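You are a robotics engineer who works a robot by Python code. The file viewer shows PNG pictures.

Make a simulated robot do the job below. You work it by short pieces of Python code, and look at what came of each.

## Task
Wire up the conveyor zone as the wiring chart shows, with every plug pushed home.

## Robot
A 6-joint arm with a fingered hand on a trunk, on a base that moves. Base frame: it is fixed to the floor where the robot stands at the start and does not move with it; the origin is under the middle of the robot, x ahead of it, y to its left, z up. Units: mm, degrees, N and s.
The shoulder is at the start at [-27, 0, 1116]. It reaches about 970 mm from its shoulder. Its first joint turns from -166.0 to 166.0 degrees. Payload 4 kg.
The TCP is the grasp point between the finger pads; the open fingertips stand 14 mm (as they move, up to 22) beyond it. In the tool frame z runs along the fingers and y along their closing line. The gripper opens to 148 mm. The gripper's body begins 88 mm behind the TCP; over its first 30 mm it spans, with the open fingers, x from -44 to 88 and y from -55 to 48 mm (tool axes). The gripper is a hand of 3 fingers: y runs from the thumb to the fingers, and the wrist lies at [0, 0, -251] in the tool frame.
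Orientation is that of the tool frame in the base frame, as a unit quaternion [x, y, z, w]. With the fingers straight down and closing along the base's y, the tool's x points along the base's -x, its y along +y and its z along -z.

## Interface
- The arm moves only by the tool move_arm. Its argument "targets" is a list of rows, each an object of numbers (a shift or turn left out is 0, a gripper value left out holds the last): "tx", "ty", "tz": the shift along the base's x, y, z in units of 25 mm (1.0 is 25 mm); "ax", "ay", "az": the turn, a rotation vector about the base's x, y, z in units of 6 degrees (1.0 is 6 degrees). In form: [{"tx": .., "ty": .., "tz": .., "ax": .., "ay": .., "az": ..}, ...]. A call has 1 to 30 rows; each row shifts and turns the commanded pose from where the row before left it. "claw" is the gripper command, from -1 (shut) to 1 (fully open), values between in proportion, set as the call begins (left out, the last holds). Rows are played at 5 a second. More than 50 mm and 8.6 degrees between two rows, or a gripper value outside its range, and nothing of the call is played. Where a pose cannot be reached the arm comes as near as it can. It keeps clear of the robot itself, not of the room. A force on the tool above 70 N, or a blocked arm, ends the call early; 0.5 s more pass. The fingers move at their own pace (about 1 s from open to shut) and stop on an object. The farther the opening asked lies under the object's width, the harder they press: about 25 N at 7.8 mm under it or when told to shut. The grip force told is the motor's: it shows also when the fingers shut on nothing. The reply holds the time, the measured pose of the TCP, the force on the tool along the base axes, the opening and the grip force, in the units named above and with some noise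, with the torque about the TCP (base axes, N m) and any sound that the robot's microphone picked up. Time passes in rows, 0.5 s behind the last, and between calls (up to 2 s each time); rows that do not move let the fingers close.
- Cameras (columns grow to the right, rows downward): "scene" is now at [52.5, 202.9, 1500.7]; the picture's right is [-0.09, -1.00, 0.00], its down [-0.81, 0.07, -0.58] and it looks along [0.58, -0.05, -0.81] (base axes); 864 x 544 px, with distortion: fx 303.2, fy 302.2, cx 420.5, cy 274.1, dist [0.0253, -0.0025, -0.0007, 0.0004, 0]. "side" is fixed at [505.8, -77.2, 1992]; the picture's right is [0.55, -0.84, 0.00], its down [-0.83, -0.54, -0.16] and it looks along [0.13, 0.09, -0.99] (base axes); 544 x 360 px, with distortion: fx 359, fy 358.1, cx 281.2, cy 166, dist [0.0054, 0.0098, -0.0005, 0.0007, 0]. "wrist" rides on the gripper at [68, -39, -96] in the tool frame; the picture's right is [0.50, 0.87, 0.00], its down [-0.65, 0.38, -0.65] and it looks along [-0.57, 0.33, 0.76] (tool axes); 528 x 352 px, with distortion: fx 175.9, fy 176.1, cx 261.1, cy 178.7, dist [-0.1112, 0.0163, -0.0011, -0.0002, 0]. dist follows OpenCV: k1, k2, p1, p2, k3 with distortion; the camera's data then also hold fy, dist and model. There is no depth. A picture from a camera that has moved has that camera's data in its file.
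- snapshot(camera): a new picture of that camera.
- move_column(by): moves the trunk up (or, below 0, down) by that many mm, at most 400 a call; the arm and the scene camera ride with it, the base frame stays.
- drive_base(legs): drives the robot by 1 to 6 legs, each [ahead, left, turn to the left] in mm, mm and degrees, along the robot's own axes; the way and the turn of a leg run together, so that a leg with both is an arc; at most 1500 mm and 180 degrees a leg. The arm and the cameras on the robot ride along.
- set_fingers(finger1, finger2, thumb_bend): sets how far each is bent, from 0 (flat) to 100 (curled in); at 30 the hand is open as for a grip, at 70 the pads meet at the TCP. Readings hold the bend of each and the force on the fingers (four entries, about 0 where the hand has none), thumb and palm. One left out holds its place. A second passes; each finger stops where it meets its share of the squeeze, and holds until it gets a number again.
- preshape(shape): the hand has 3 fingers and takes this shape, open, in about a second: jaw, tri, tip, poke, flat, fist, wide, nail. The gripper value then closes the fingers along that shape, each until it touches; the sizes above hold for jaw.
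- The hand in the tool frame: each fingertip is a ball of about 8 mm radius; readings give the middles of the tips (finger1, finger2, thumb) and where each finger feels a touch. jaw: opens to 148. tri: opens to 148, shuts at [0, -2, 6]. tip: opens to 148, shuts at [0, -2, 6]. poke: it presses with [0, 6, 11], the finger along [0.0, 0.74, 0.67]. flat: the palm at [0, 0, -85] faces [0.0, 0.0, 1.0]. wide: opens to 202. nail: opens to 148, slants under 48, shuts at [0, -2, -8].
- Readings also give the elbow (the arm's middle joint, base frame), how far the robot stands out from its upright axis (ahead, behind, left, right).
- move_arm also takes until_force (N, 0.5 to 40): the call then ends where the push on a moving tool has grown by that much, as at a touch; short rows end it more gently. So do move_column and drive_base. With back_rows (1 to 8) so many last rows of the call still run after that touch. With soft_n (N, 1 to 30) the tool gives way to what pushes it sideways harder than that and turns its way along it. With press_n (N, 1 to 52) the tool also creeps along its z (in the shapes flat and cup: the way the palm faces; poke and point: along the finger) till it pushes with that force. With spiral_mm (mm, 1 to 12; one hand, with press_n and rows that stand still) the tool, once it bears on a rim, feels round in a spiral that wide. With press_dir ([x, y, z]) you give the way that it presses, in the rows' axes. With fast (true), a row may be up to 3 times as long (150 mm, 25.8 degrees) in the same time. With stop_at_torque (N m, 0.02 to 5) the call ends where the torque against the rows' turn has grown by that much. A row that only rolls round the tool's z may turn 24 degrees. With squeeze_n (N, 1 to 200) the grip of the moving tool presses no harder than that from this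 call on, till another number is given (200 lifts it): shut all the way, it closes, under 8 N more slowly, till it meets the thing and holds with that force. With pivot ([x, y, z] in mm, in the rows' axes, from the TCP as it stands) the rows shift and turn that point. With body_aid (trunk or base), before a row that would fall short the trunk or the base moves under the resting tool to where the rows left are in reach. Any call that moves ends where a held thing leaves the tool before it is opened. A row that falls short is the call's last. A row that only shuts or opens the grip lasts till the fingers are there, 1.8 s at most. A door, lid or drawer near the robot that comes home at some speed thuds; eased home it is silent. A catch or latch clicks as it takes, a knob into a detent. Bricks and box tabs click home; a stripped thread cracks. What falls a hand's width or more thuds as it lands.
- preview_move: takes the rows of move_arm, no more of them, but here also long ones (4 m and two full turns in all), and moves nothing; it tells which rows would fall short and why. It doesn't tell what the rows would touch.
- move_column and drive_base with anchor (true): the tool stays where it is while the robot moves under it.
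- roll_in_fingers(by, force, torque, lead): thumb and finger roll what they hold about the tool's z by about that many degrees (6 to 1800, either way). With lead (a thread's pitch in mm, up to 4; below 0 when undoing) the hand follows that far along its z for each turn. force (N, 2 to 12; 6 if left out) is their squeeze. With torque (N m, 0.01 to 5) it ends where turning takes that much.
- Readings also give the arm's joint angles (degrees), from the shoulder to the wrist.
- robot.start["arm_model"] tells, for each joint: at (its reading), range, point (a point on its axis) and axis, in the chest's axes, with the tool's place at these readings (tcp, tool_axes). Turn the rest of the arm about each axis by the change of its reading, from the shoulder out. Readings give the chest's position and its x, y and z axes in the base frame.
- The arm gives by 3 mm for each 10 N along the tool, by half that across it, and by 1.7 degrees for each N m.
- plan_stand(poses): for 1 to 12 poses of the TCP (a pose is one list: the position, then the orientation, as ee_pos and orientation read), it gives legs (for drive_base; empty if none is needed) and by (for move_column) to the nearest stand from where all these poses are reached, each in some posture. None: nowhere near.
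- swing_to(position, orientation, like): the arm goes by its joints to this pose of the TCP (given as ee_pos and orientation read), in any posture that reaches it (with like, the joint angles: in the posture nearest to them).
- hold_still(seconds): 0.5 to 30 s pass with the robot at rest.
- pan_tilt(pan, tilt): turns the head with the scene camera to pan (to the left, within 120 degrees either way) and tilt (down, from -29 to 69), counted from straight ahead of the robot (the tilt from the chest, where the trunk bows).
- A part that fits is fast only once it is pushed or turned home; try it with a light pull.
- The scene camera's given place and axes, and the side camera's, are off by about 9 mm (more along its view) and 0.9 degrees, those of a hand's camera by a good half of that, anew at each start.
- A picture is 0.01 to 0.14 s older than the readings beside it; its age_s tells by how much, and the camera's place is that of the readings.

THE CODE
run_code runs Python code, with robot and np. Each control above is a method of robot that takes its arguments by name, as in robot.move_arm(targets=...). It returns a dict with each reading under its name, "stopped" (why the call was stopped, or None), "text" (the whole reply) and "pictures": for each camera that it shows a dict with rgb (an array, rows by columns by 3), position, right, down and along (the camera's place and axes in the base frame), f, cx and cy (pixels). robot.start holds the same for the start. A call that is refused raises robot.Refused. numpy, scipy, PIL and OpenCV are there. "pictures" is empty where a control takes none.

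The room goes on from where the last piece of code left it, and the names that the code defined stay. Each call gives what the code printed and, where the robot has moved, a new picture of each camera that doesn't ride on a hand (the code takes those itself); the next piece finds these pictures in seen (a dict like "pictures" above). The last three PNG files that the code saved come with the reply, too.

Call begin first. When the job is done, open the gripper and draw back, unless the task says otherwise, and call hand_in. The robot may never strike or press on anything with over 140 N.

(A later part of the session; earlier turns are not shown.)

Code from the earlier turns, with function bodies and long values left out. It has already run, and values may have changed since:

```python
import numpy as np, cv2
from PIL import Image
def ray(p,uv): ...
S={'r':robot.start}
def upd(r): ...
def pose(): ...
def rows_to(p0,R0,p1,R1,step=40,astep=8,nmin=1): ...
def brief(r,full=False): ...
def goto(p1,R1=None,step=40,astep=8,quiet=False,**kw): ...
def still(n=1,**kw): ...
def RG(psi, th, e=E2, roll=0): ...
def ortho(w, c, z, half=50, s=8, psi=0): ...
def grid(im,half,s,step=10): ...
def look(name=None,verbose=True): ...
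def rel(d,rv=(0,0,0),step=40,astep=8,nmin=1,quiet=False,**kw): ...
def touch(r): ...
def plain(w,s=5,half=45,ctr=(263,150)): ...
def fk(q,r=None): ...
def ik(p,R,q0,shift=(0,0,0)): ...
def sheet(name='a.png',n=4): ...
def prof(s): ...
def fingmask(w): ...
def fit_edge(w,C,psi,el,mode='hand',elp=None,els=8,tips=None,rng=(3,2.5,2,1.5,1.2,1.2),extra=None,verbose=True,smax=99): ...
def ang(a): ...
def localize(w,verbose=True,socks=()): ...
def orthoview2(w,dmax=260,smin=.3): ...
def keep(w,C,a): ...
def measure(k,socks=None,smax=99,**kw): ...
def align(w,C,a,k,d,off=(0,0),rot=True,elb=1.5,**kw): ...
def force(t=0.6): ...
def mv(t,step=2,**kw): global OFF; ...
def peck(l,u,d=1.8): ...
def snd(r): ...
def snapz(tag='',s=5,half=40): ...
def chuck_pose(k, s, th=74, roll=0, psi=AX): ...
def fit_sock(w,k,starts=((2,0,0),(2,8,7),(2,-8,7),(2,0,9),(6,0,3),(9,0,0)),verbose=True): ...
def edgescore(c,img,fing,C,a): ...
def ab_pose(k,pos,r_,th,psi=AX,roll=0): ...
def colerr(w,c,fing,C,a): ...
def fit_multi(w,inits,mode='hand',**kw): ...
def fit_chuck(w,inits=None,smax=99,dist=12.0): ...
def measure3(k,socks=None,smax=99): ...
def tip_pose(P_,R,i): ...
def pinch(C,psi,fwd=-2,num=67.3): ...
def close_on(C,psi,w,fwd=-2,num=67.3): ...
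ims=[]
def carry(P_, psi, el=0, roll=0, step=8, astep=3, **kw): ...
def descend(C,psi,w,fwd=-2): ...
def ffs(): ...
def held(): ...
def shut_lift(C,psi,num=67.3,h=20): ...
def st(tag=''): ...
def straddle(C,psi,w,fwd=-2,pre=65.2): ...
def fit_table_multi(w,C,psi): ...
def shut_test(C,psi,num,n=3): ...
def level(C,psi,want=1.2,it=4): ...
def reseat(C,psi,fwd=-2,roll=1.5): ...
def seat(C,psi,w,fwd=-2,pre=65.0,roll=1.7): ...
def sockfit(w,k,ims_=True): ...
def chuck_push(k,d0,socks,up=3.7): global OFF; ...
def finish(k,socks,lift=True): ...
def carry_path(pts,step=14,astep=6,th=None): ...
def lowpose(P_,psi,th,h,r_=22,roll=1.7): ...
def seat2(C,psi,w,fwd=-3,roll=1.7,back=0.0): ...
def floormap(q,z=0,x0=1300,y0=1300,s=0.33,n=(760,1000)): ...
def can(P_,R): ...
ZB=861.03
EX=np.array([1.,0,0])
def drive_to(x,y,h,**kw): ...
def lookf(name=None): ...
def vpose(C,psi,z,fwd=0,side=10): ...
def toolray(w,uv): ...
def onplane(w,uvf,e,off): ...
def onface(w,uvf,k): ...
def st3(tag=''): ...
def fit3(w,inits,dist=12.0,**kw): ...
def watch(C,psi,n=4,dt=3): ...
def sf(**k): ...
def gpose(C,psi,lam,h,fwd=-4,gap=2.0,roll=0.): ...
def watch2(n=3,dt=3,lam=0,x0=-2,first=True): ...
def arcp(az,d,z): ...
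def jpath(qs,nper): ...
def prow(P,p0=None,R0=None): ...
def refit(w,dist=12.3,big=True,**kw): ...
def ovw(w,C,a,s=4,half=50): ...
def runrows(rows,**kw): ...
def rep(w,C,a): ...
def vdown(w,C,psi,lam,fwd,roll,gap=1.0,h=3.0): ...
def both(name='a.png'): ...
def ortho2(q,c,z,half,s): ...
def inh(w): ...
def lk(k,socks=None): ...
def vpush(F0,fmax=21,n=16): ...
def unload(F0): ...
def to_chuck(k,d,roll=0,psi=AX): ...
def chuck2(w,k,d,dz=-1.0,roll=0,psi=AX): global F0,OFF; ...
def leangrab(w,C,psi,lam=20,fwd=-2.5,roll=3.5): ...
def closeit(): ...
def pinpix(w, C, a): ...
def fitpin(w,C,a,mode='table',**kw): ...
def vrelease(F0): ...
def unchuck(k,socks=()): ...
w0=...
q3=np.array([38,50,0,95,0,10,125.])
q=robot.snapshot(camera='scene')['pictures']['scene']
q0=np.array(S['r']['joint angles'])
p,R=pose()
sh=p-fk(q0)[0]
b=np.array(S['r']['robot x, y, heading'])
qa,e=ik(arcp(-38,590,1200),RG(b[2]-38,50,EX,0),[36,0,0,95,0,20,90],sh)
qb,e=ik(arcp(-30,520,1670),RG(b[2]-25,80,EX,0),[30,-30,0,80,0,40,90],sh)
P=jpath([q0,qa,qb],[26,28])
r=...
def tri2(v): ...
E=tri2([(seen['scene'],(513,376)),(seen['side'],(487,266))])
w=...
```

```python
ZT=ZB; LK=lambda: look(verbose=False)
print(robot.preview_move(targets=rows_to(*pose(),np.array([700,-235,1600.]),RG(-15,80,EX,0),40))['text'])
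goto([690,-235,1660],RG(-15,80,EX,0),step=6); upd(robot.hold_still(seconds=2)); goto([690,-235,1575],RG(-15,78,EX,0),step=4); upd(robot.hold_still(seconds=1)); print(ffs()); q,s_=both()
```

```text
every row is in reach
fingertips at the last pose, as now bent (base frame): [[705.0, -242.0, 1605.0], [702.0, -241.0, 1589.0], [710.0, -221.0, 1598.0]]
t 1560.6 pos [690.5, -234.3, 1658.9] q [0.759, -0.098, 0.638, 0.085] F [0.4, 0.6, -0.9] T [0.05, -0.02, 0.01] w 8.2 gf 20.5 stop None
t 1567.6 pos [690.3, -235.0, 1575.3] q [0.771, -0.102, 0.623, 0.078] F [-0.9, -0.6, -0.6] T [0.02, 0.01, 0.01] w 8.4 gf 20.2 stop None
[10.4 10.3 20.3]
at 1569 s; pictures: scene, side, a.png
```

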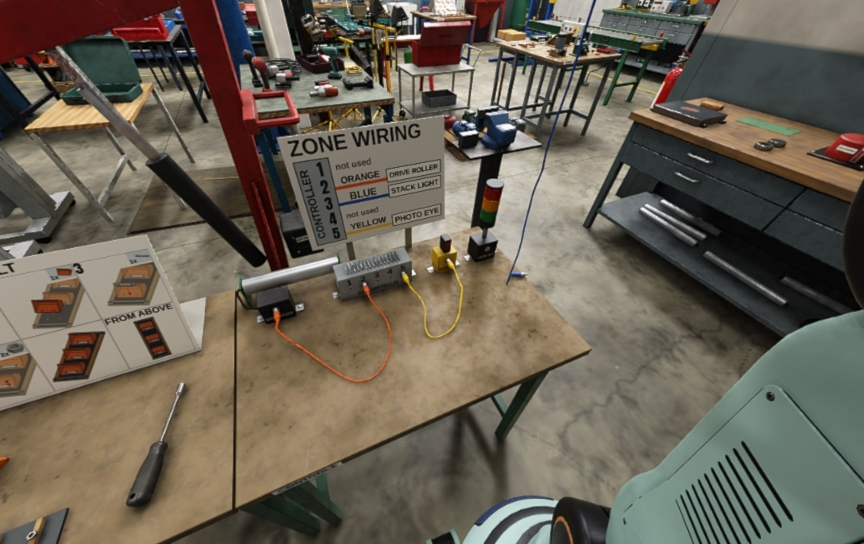

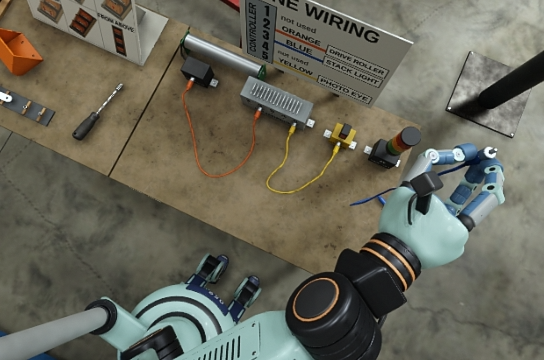

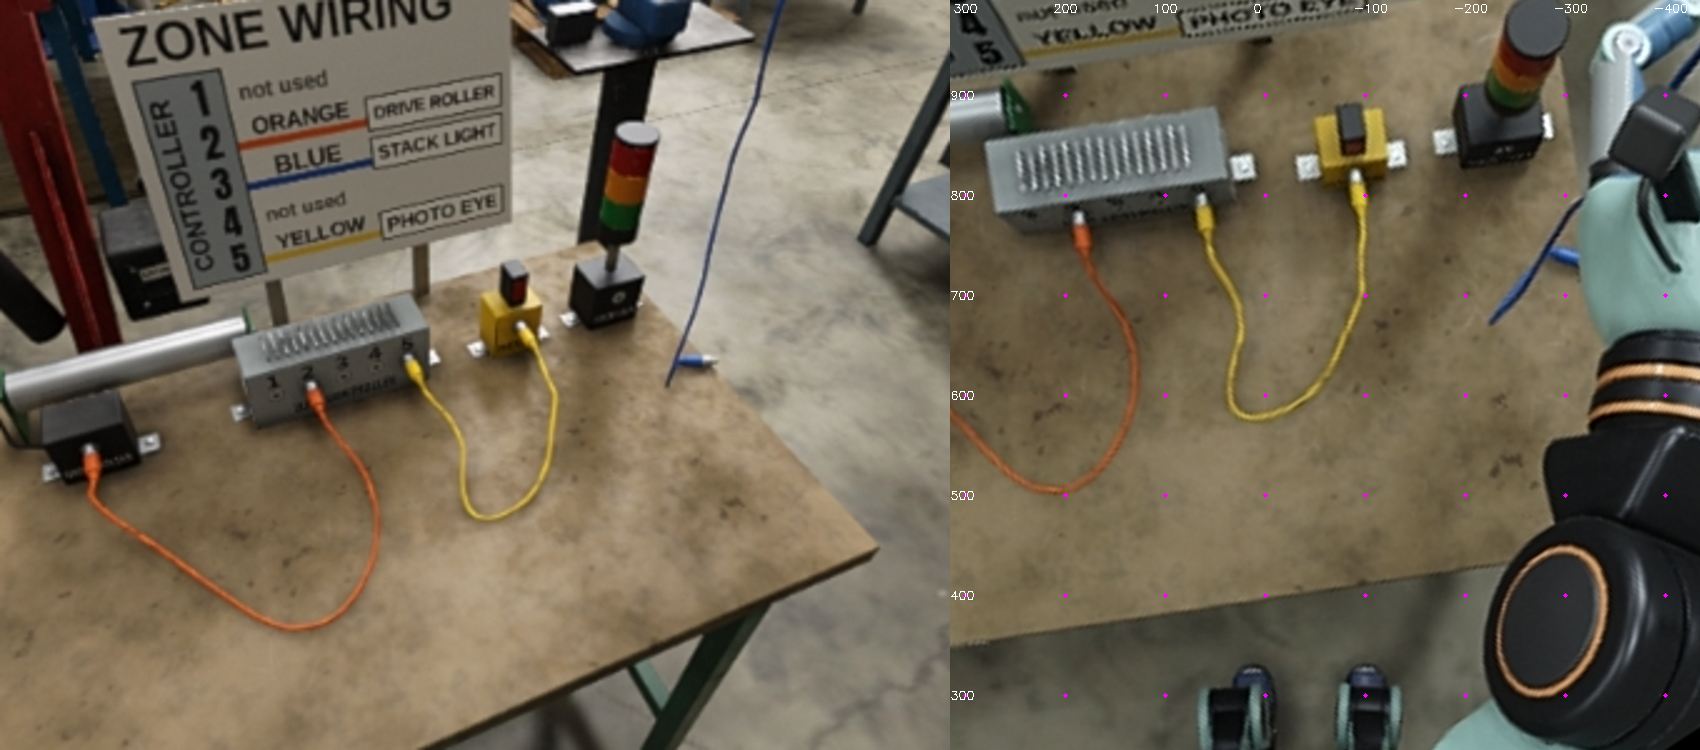

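```python
goto([590,-90,1555],RG(0,75,EX,0),step=8); upd(robot.hold_still(seconds=1)); print(ffs()); q,s_=both()
```

```text
t 1573.7 pos [589.2, -89.9, 1553.8] q [0.792, -0.002, 0.611, 0.001] F [-0.9, 0.1, -0.4] T [0.02, -0.01, 0.03] w 8.3 gf 21.1 stop None
[10.3 10.5 20.4]
at 1575 s; pictures: scene, side, a.png
```

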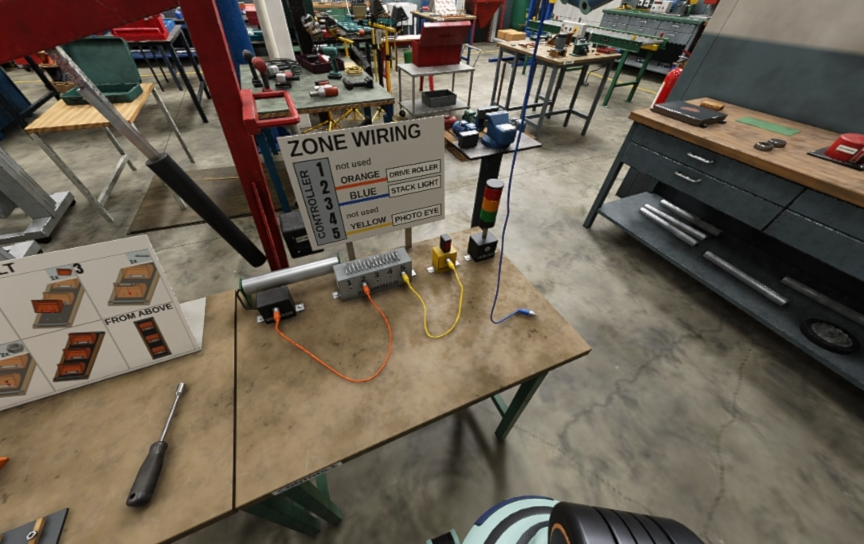

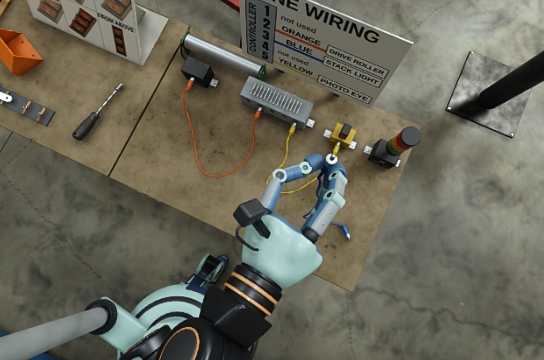

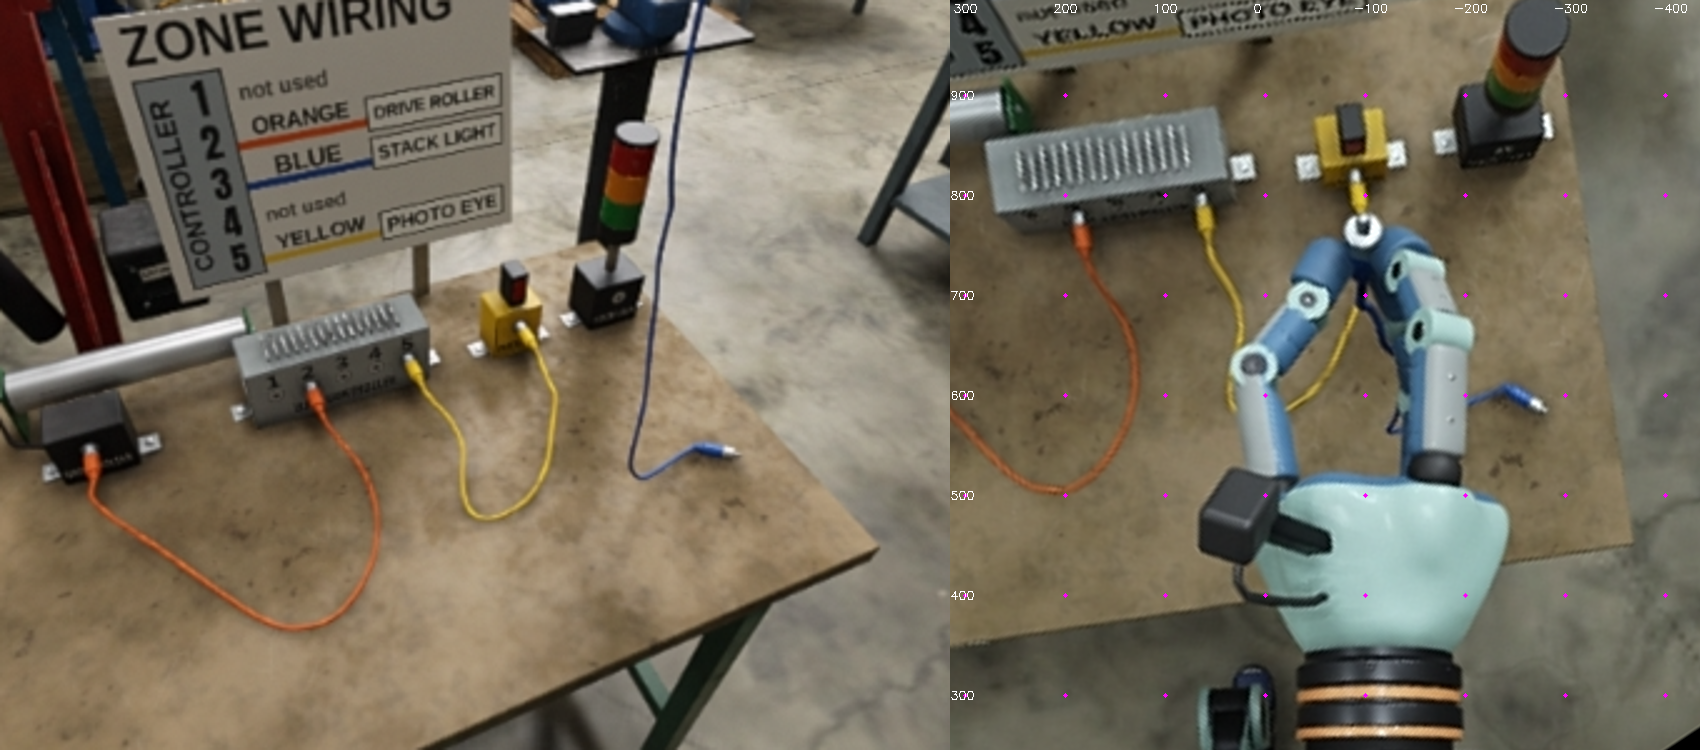

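```python
goto([700,-170,1615],RG(-5,80,EX,0),step=6); goto([775,-185,1625],RG(-5,80,EX,0),step=4); upd(robot.hold_still(seconds=2)); q,s_=both('b.png')
goto([700,-195,1545],RG(-5,78,EX,0),step=6); upd(robot.hold_still(seconds=1)); print(ffs()); q,s_=both()
```

```text
t 1581.8 pos [699.4, -169.8, 1614.5] q [0.765, -0.032, 0.642, 0.029] F [-0.8, 0.2, -0.7] T [0.01, 0.0, 0.0] w 8.0 gf 20.5 stop None
t 1586.3 pos [775.3, -185.1, 1624.4] q [0.765, -0.032, 0.643, 0.029] F [-0.7, 0.0, -0.4] T [-0.04, -0.02, 0.01] w 7.9 gf 20.9 stop None
t 1593.8 pos [698.8, -194.3, 1544.3] q [0.776, -0.034, 0.629, 0.025] F [0.8, -0.6, -0.8] T [-0.03, -0.03, 0.03] w 7.9 gf 21.3 stop None
[10.4 11.1 20.5]
at 1595 s; pictures: scene, side, b.png, a.png
```

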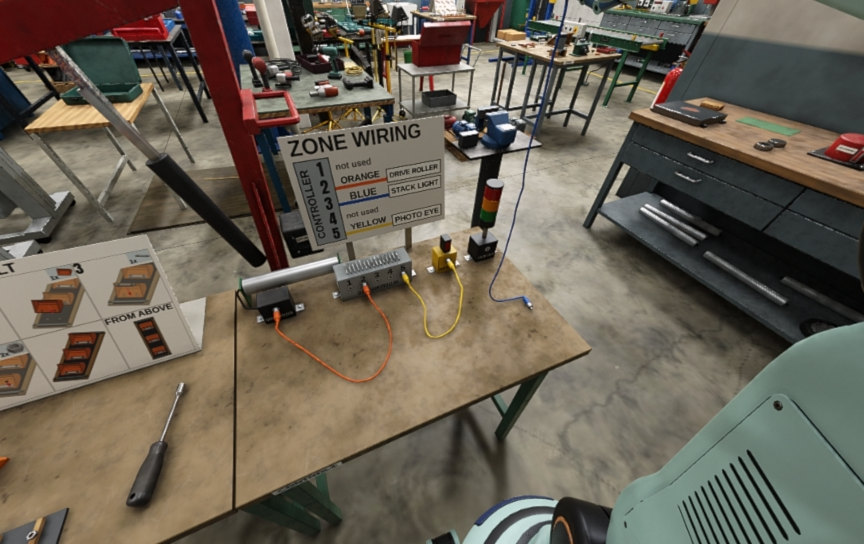

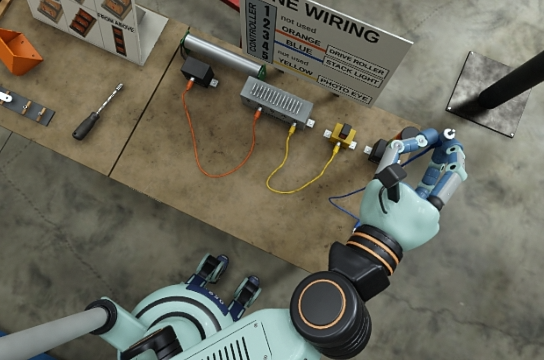

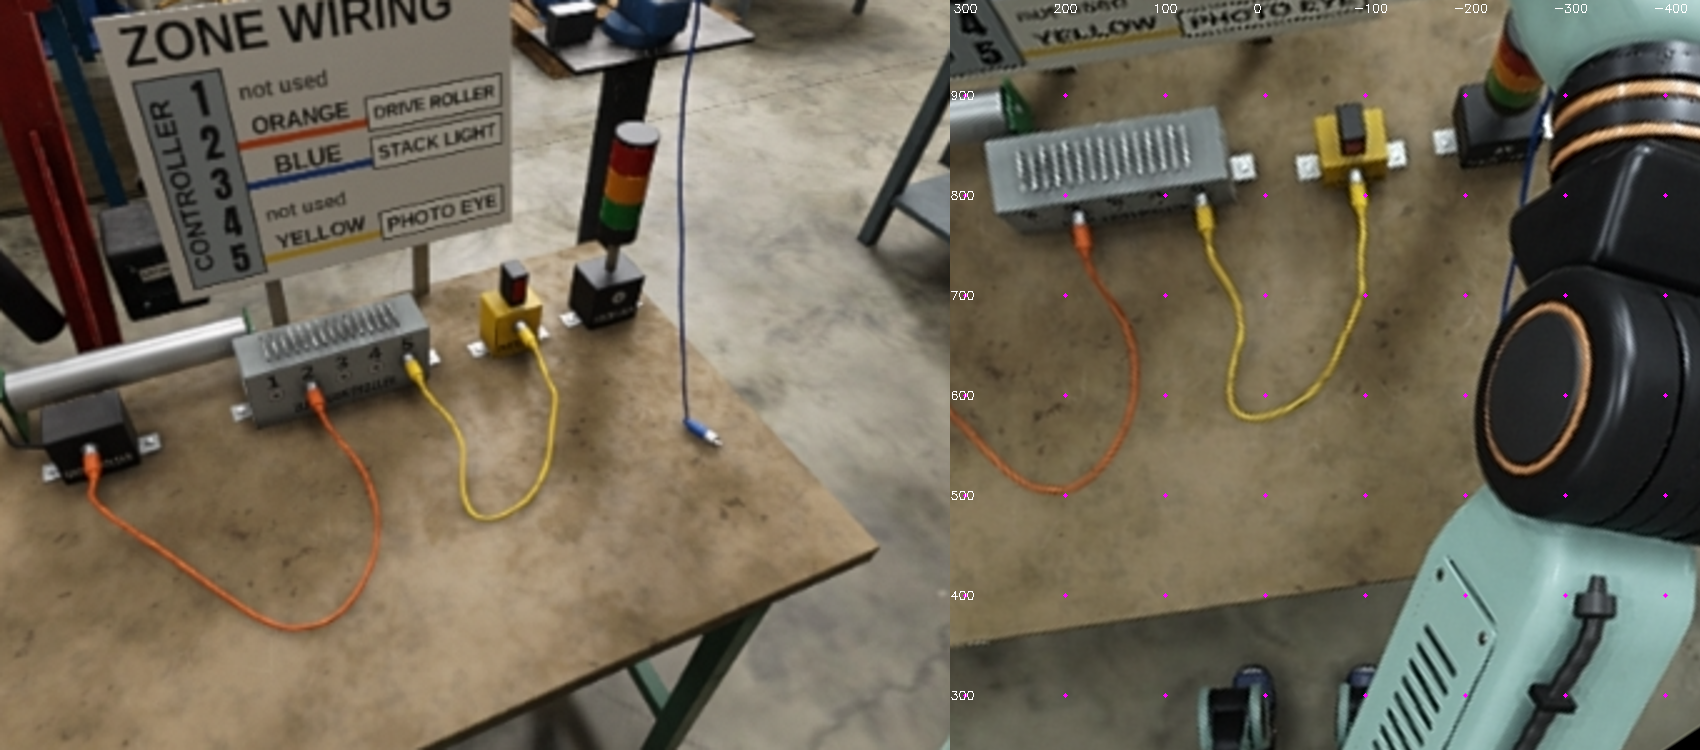

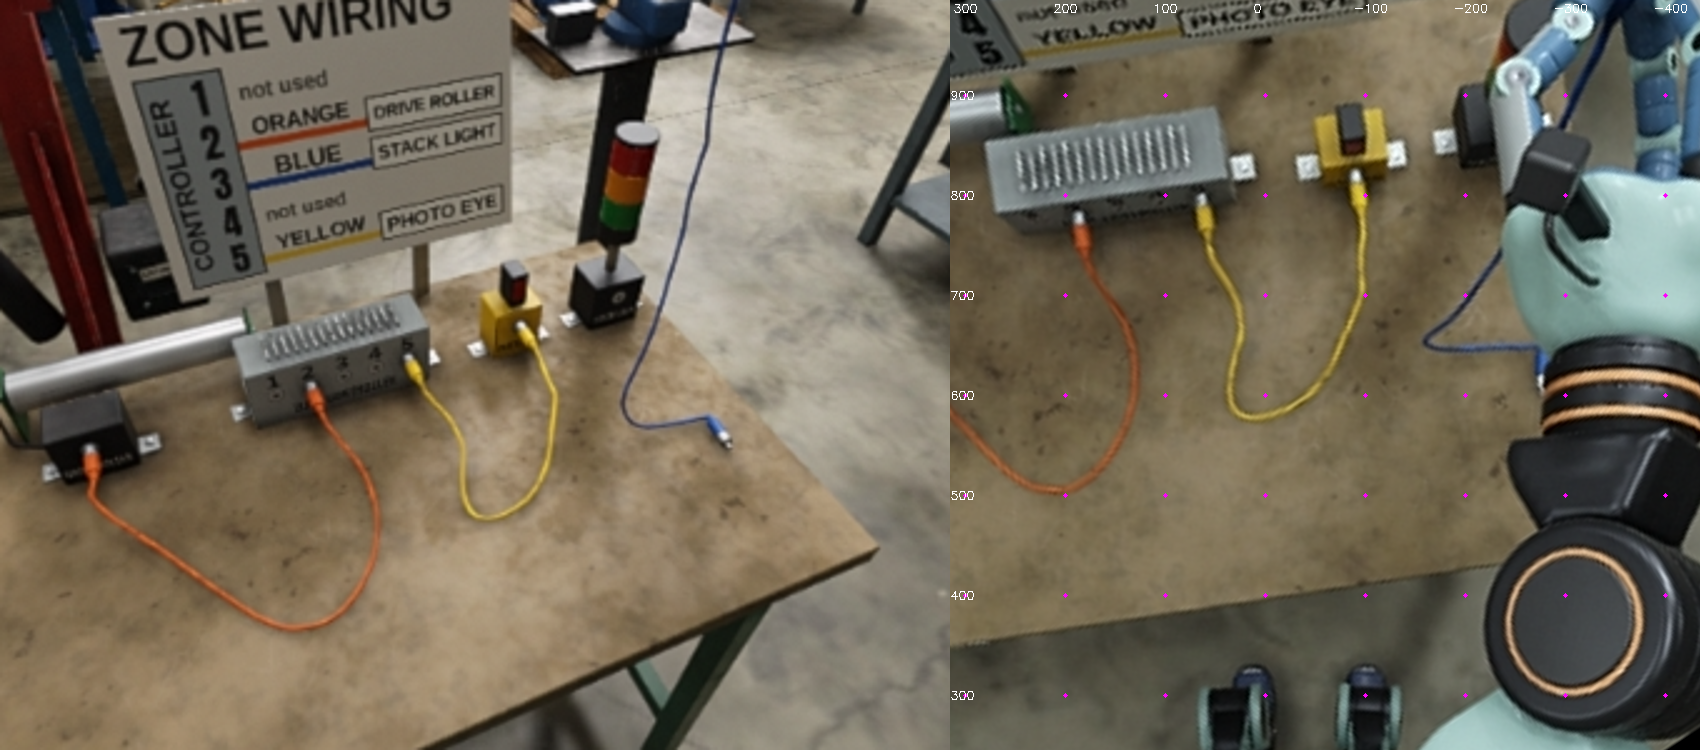

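```python
w=lookf(); ims.clear(); ims.append(plain(w0,6,35,(265,152))); ims.append(plain(w,6,35,(265,152))); print(touch(S['r']))
goto([540,-130,1400],RG(20,62,EX,0),step=10); print(S['r']['joint angles'])
goto([500,10,1260],RG(35,45,EX,0),step=10); print(S['r']['joint angles']); still(2); print(ffs()); sheet('b.png',2); q,s_=both()
```

```text
['touch: [[7.6, 0.9, 7.8], [-7.4, 0.9, 8.7], [0.3, -11.0, 8.7]]']
t 1599.6 pos [589.4, -150.9, 1445.3] q [0.831, 0.091, 0.547, -0.054] F [0.5, -0.1, -0.5] T [0.02, -0.02, 0.04] w 7.5 gf 21.0 stop None
[40.5, -13.9, 0.0, 102.8, 67.1, 54.4, 13.0]
t 1600.3 pos [587.7, -147.7, 1442.8] q [0.831, 0.091, 0.547, -0.054] F [0.3, -1.0, 0.1] T [-0.01, -0.03, -0.01] w 7.5 gf 21.6 stop None
[40.2, -14.4, 0.0, 103.6, 67.2, 54.1, 12.7]
[11.4 11.5 20.4]
at 1601 s; pictures: scene, side, b.png, a.png
```

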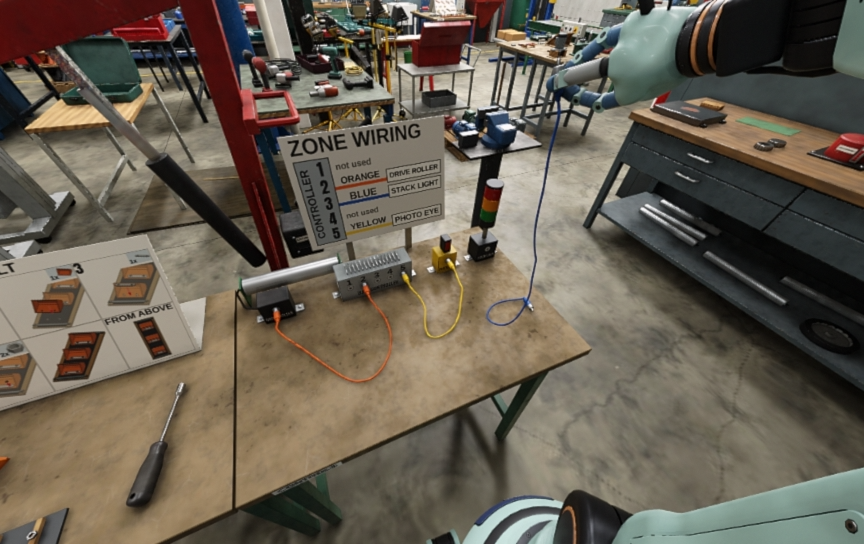

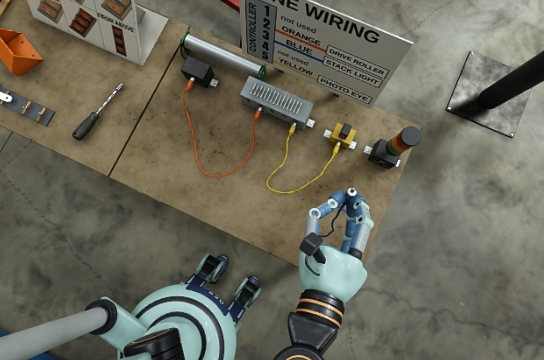

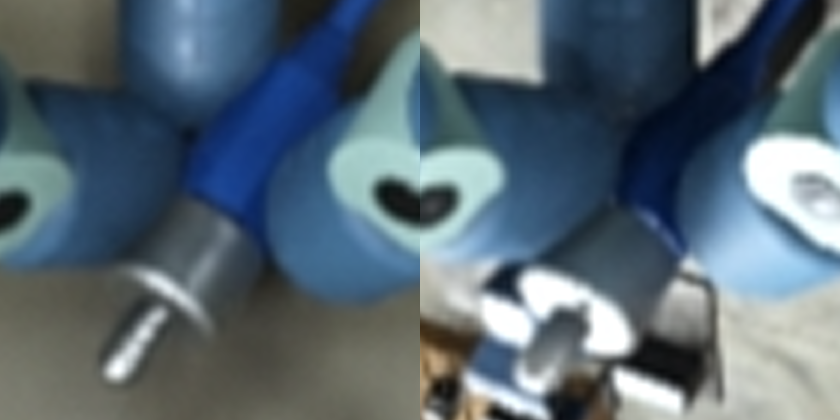

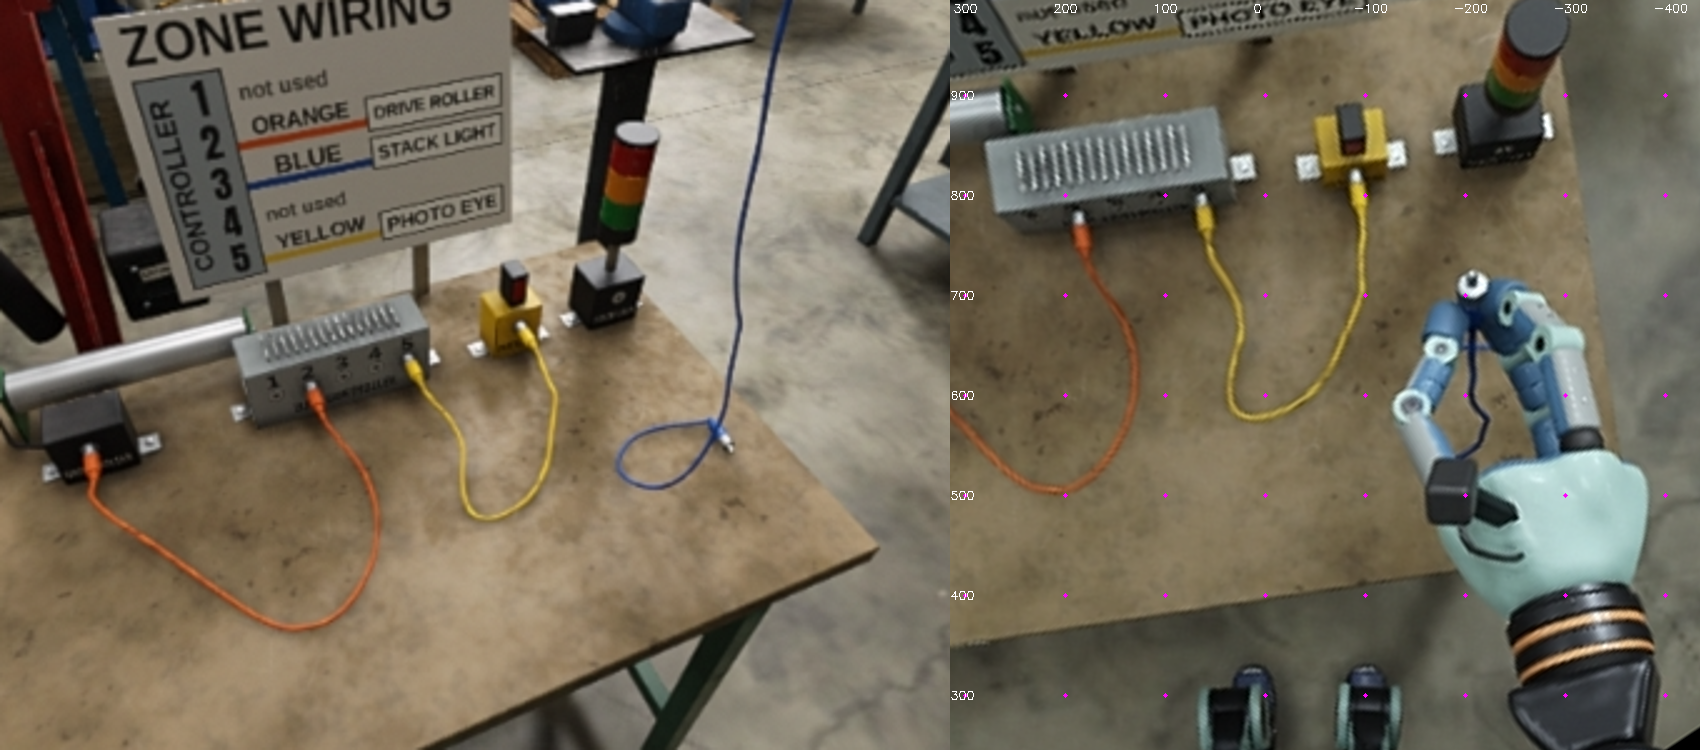

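```python
WP=[([590,-110,1370],RG(5,40,EX,0)),([540,-30,1260],RG(10,22,EX,0)),([505,60,1130],RG(15,10,EX,0)),([570,105,1000],RG(15,10,EX,0)),([680,105,905],RG(10,12,EX,0))]
def wrows(WP,step=14,astep=5):
    p0,R0=pose(); rows=[]
    for pp,RR in WP: rows+=rows_to(p0,R0,np.array(pp,float),RR,step,astep); p0,R0=np.array(pp,float),RR
    return rows
print(robot.preview_move(targets=wrows(WP,400,90))['text'])
```

```text
every row is in reach
fingertips at the last pose, as now bent (base frame): [[689.0, 101.0, 901.0], [675.0, 98.0, 897.0], [679.0, 121.0, 898.0]]
at 1601 s; pictures: scene, side
```

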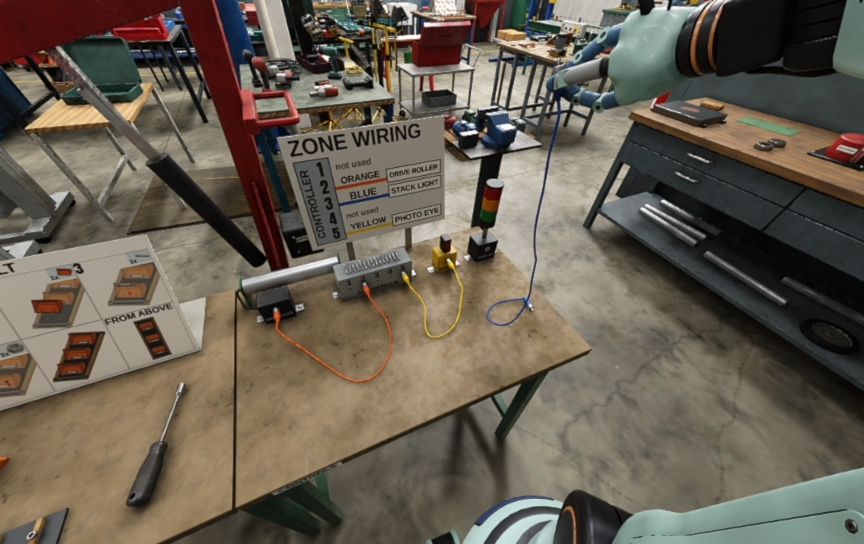

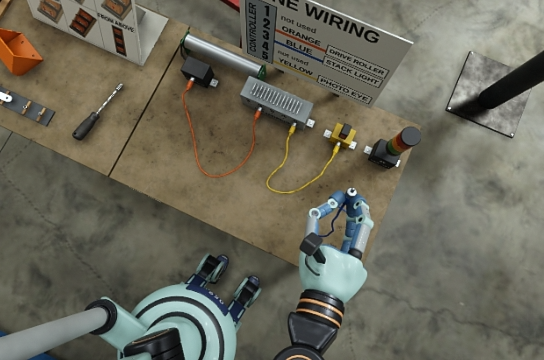

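```python
WP=[([585,-90,1390],RG(5,42,EX,0)),([545,10,1280],RG(10,22,EX,0)),([530,85,1150],RG(15,10,EX,0))]
r=runrows(wrows(WP,14)); brief(r,True); print(touch(r)); q,s_=both()
```

```text
t 1607.0 pos [530.0, 83.8, 1150.7] q [0.988, 0.131, 0.084, -0.013] F [0.4, -0.5, -0.6] T [0.01, -0.03, 0.04] w 7.0 gf 22.8 stop None
   bend [70.0, 69.0, 67.0] ff [12.7, 11.9, 0.0, 0.0, 20.7, 0.0] tips [[7.1, 6.0, 5.8], [-9.1, 6.2, 6.7], [0.4, -14.4, 6.3]] J [-12.6, -0.5, 0.0, 112.0, -0.8, 53.1, 88.0]
['touch: [[8.3, 2.3, 11.3], [-8.7, 2.5, 12.1], [-0.1, -10.5, 9.0]]']
at 1607 s; pictures: scene, side, a.png
```

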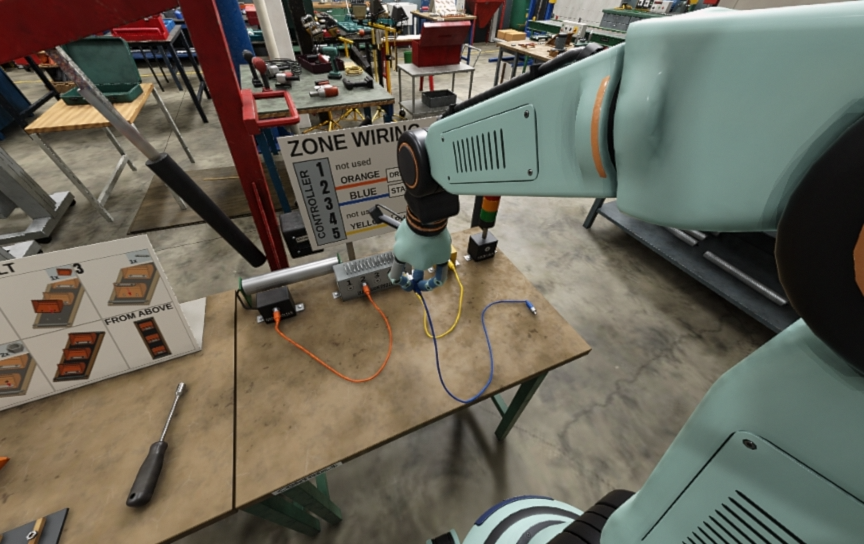

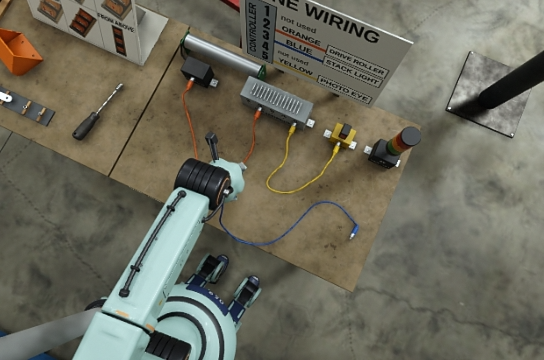

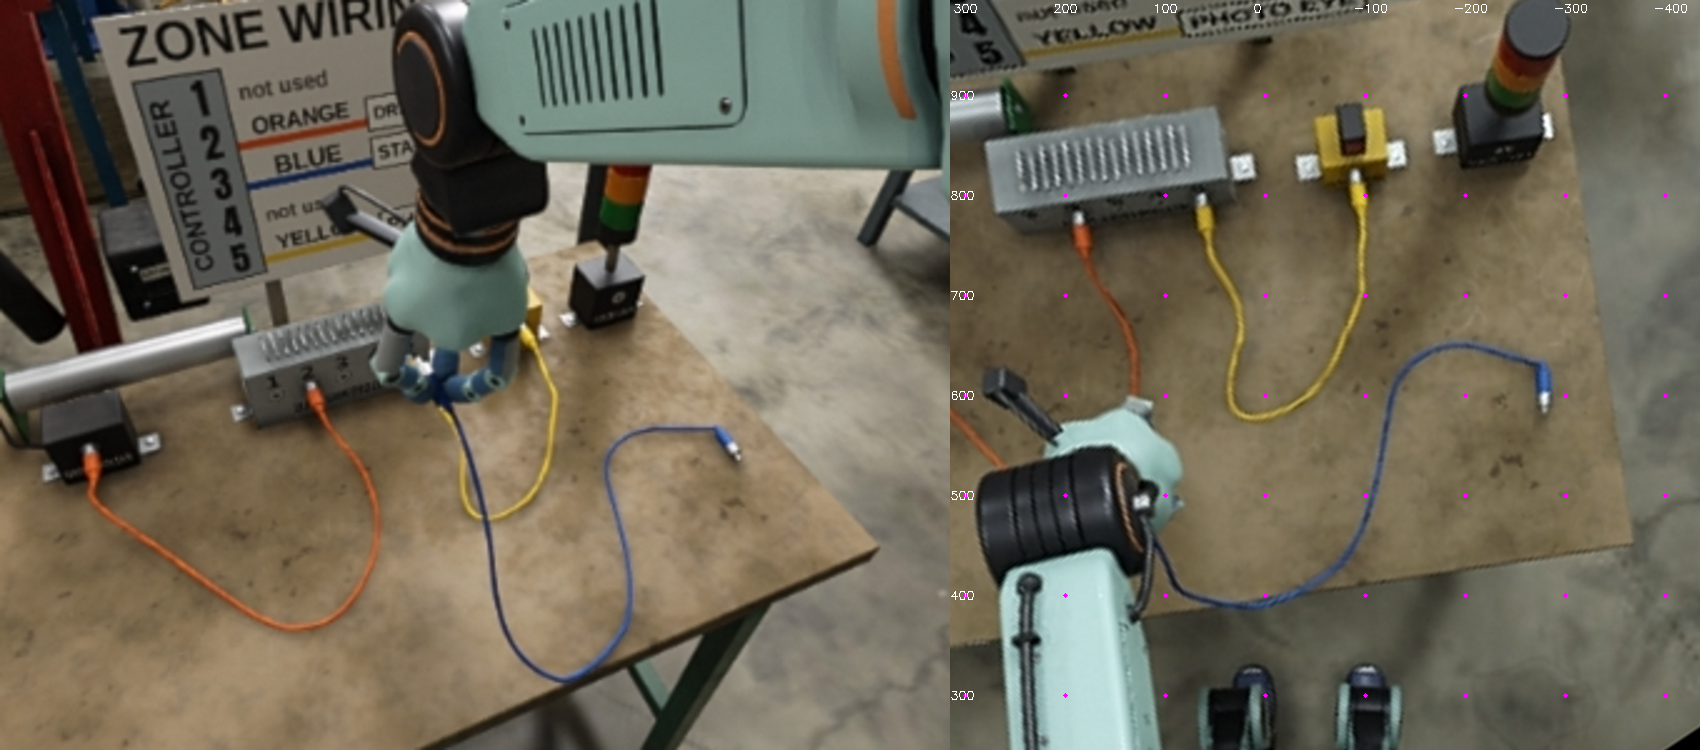

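```python
WP=[([700,100,1050],RG(12,25,EX,0)),([722,100,890],RG(10,22,EX,0))]
r=runrows(wrows(WP,36,6)); brief(r,True); print(touch(r)); q,s_=both()
```

```text
t 1609.8 pos [720.4, 101.0, 912.9] q [0.977, 0.089, 0.193, -0.021] F [0.2, 0.2, -0.1] T [-0.02, 0.02, 0.0] w 1.6 gf 0.0 stop stopped in row 11: the held thing left the tool; the commanded pose is now the measured one
   bend [69.0, 69.0, 69.0] ff [0.0, 0.0, 0.1, 0.1, 0.0, 0.1] tips [[8.8, 5.0, 4.5], [-7.5, 5.4, 5.8], [-0.5, -8.9, 5.3]] J [-9.8, 38.9, 0.0, 97.1, -1.4, 16.1, 90.6]
[]
at 1610 s; pictures: scene, side, a.png
```

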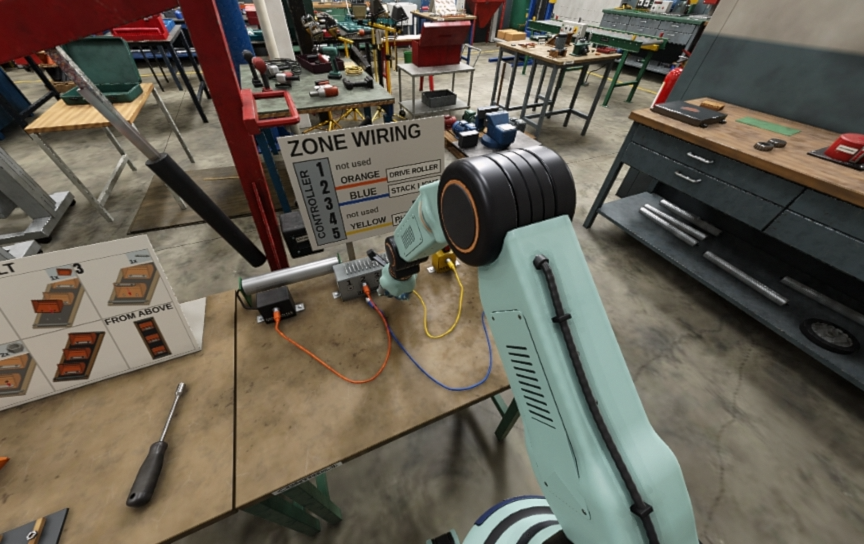

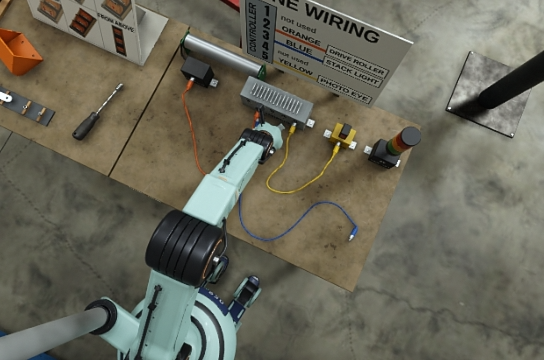

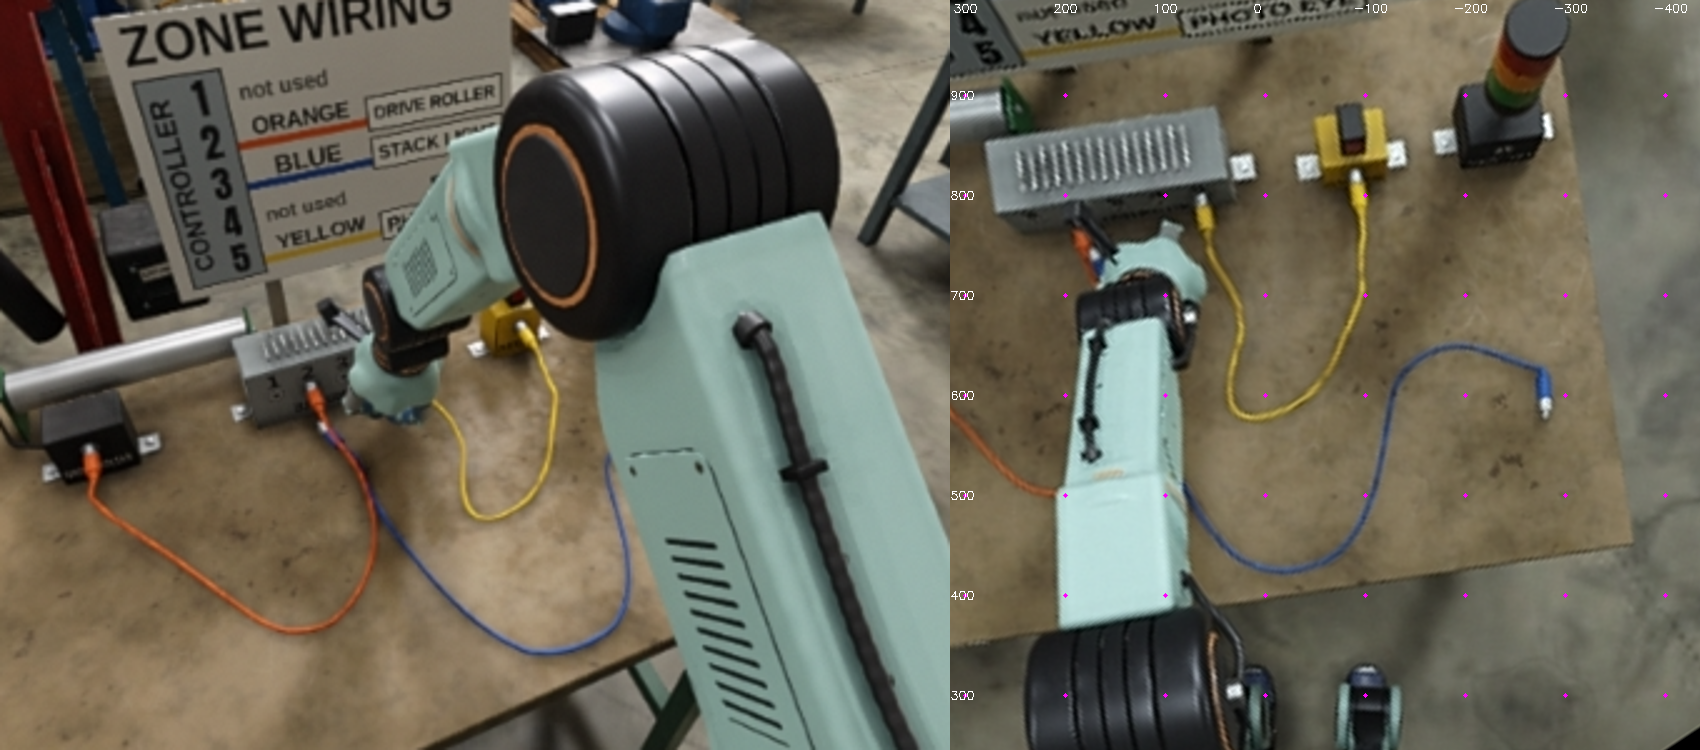

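```python
rel([-15,0,70],step=20,quiet=True); goto([690,130,990],RG(10,15,EX,0),step=15,claw=0.3); upd(robot.move_column(by=-33)); still(2)
w=look('w.png'); Image.fromarray(grid(ortho(w,(700,160),ZB+7.3,100,4,0),100,4,20)).save('a.png')
```

```text
t 1615.1 pos [689.6, 129.8, 988.1] q [0.987, 0.087, 0.132, -0.012] F [-0.3, 0.6, 0.2] T [0.02, 0.0, -0.02] w 94.9 gf 0.0 stop None
loc n 155 [] e [ 0.15  0.13  0.24  0.03 -0.01 -0.02] sock res []
at 1617 s; pictures: scene, side, w.png, a.png
```

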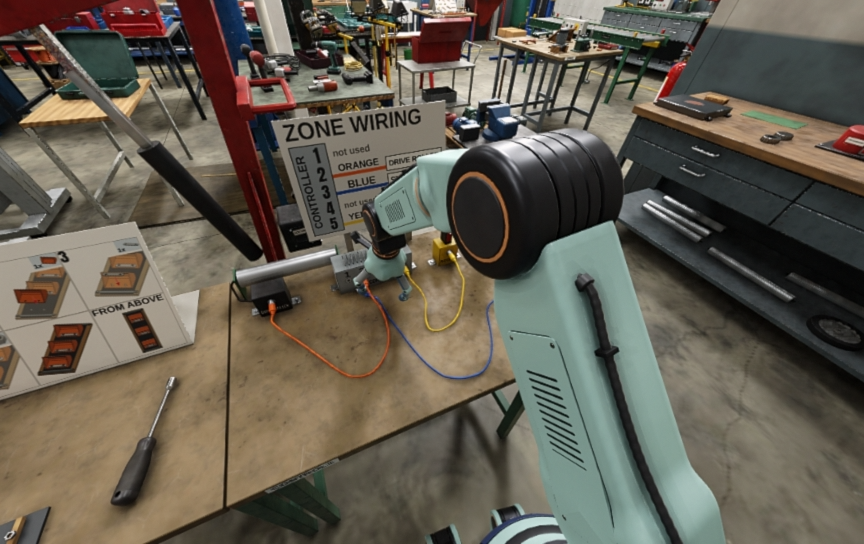

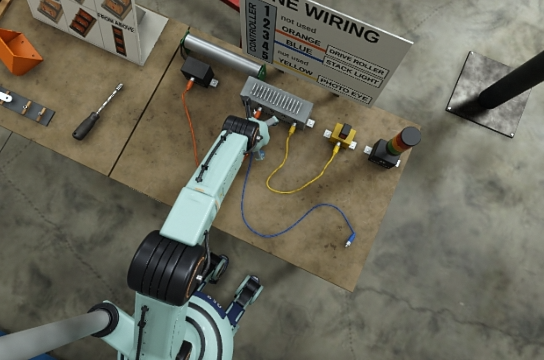

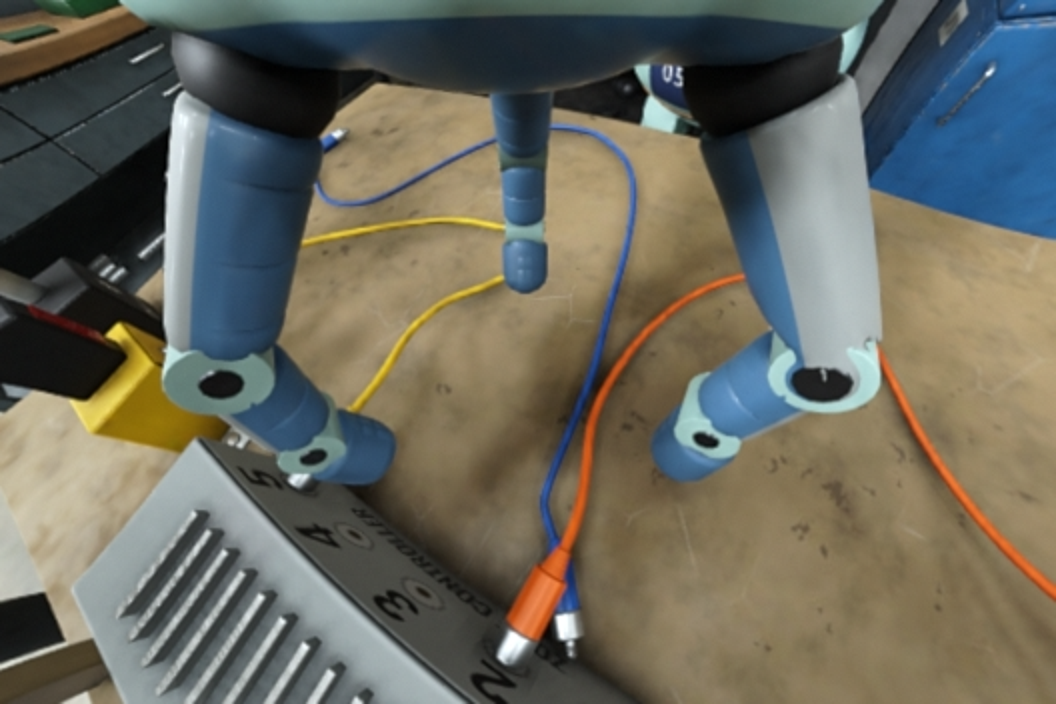

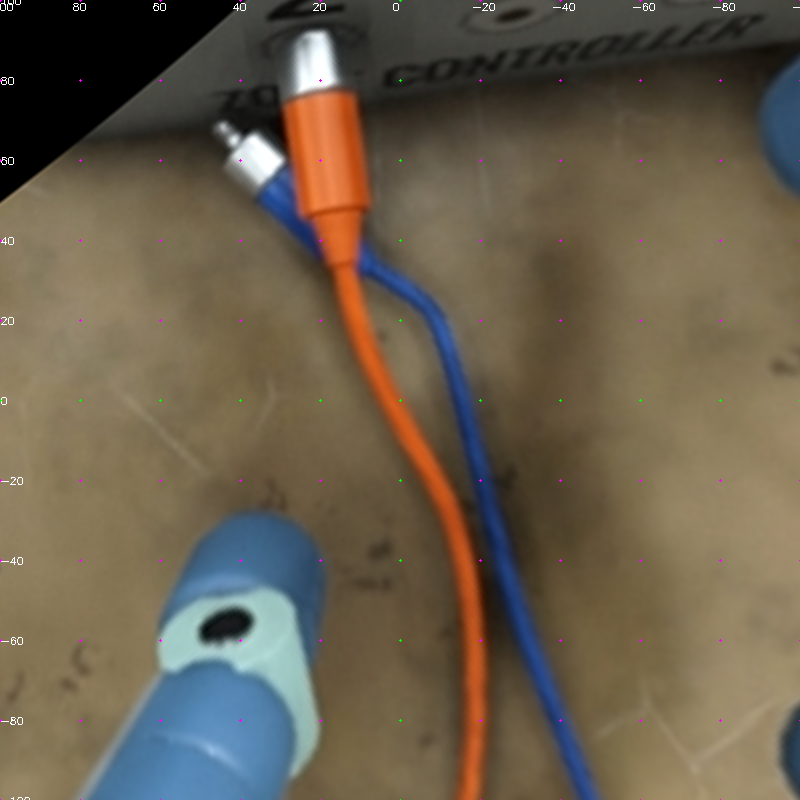

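```python
rel([-40,0,60],step=25,quiet=True); sf(finger1=69.5,finger2=69.5,thumb_bend=57)
s_=robot.snapshot(camera='side')['pictures']['side']; Image.fromarray(ortho2(s_,(600,-150),ZB+7,250,1.6)).save('b.png')
goto([585,-290,ZB+80],RG(0,0,EX,3),step=25); print(S['r']['joint angles']); still(1)
w=look(); Image.fromarray(grid(ortho(w,(580,-275),ZB+7.3,80,5,0),80,5,10)).save('a.png')
```

```text
{'finger1': 69.5, 'finger2': 69.5, 'thumb_bend': 57} [61.0, 62.0, 56.0] [[19.2, 11.0, 9.1], [-17.5, 9.4, 9.4], [0.0, -33.9, 6.3]] [0.1 0.  0. ]
t 1623.8 pos [584.8, -289.9, 940.1] q [1.0, 0.002, 0.0, -0.025] F [0.0, 0.6, -0.6] T [-0.02, 0.02, -0.01] w 24.3 gf 0.1 stop None
[31.7, 34.7, 0.0, 85.9, 8.4, 54.2, 53.4]
loc n 21 [] e [-2.26  0.53  0.2   0.    0.04  0.06] sock res []
at 1625 s; pictures: scene, side, b.png, a.png
```

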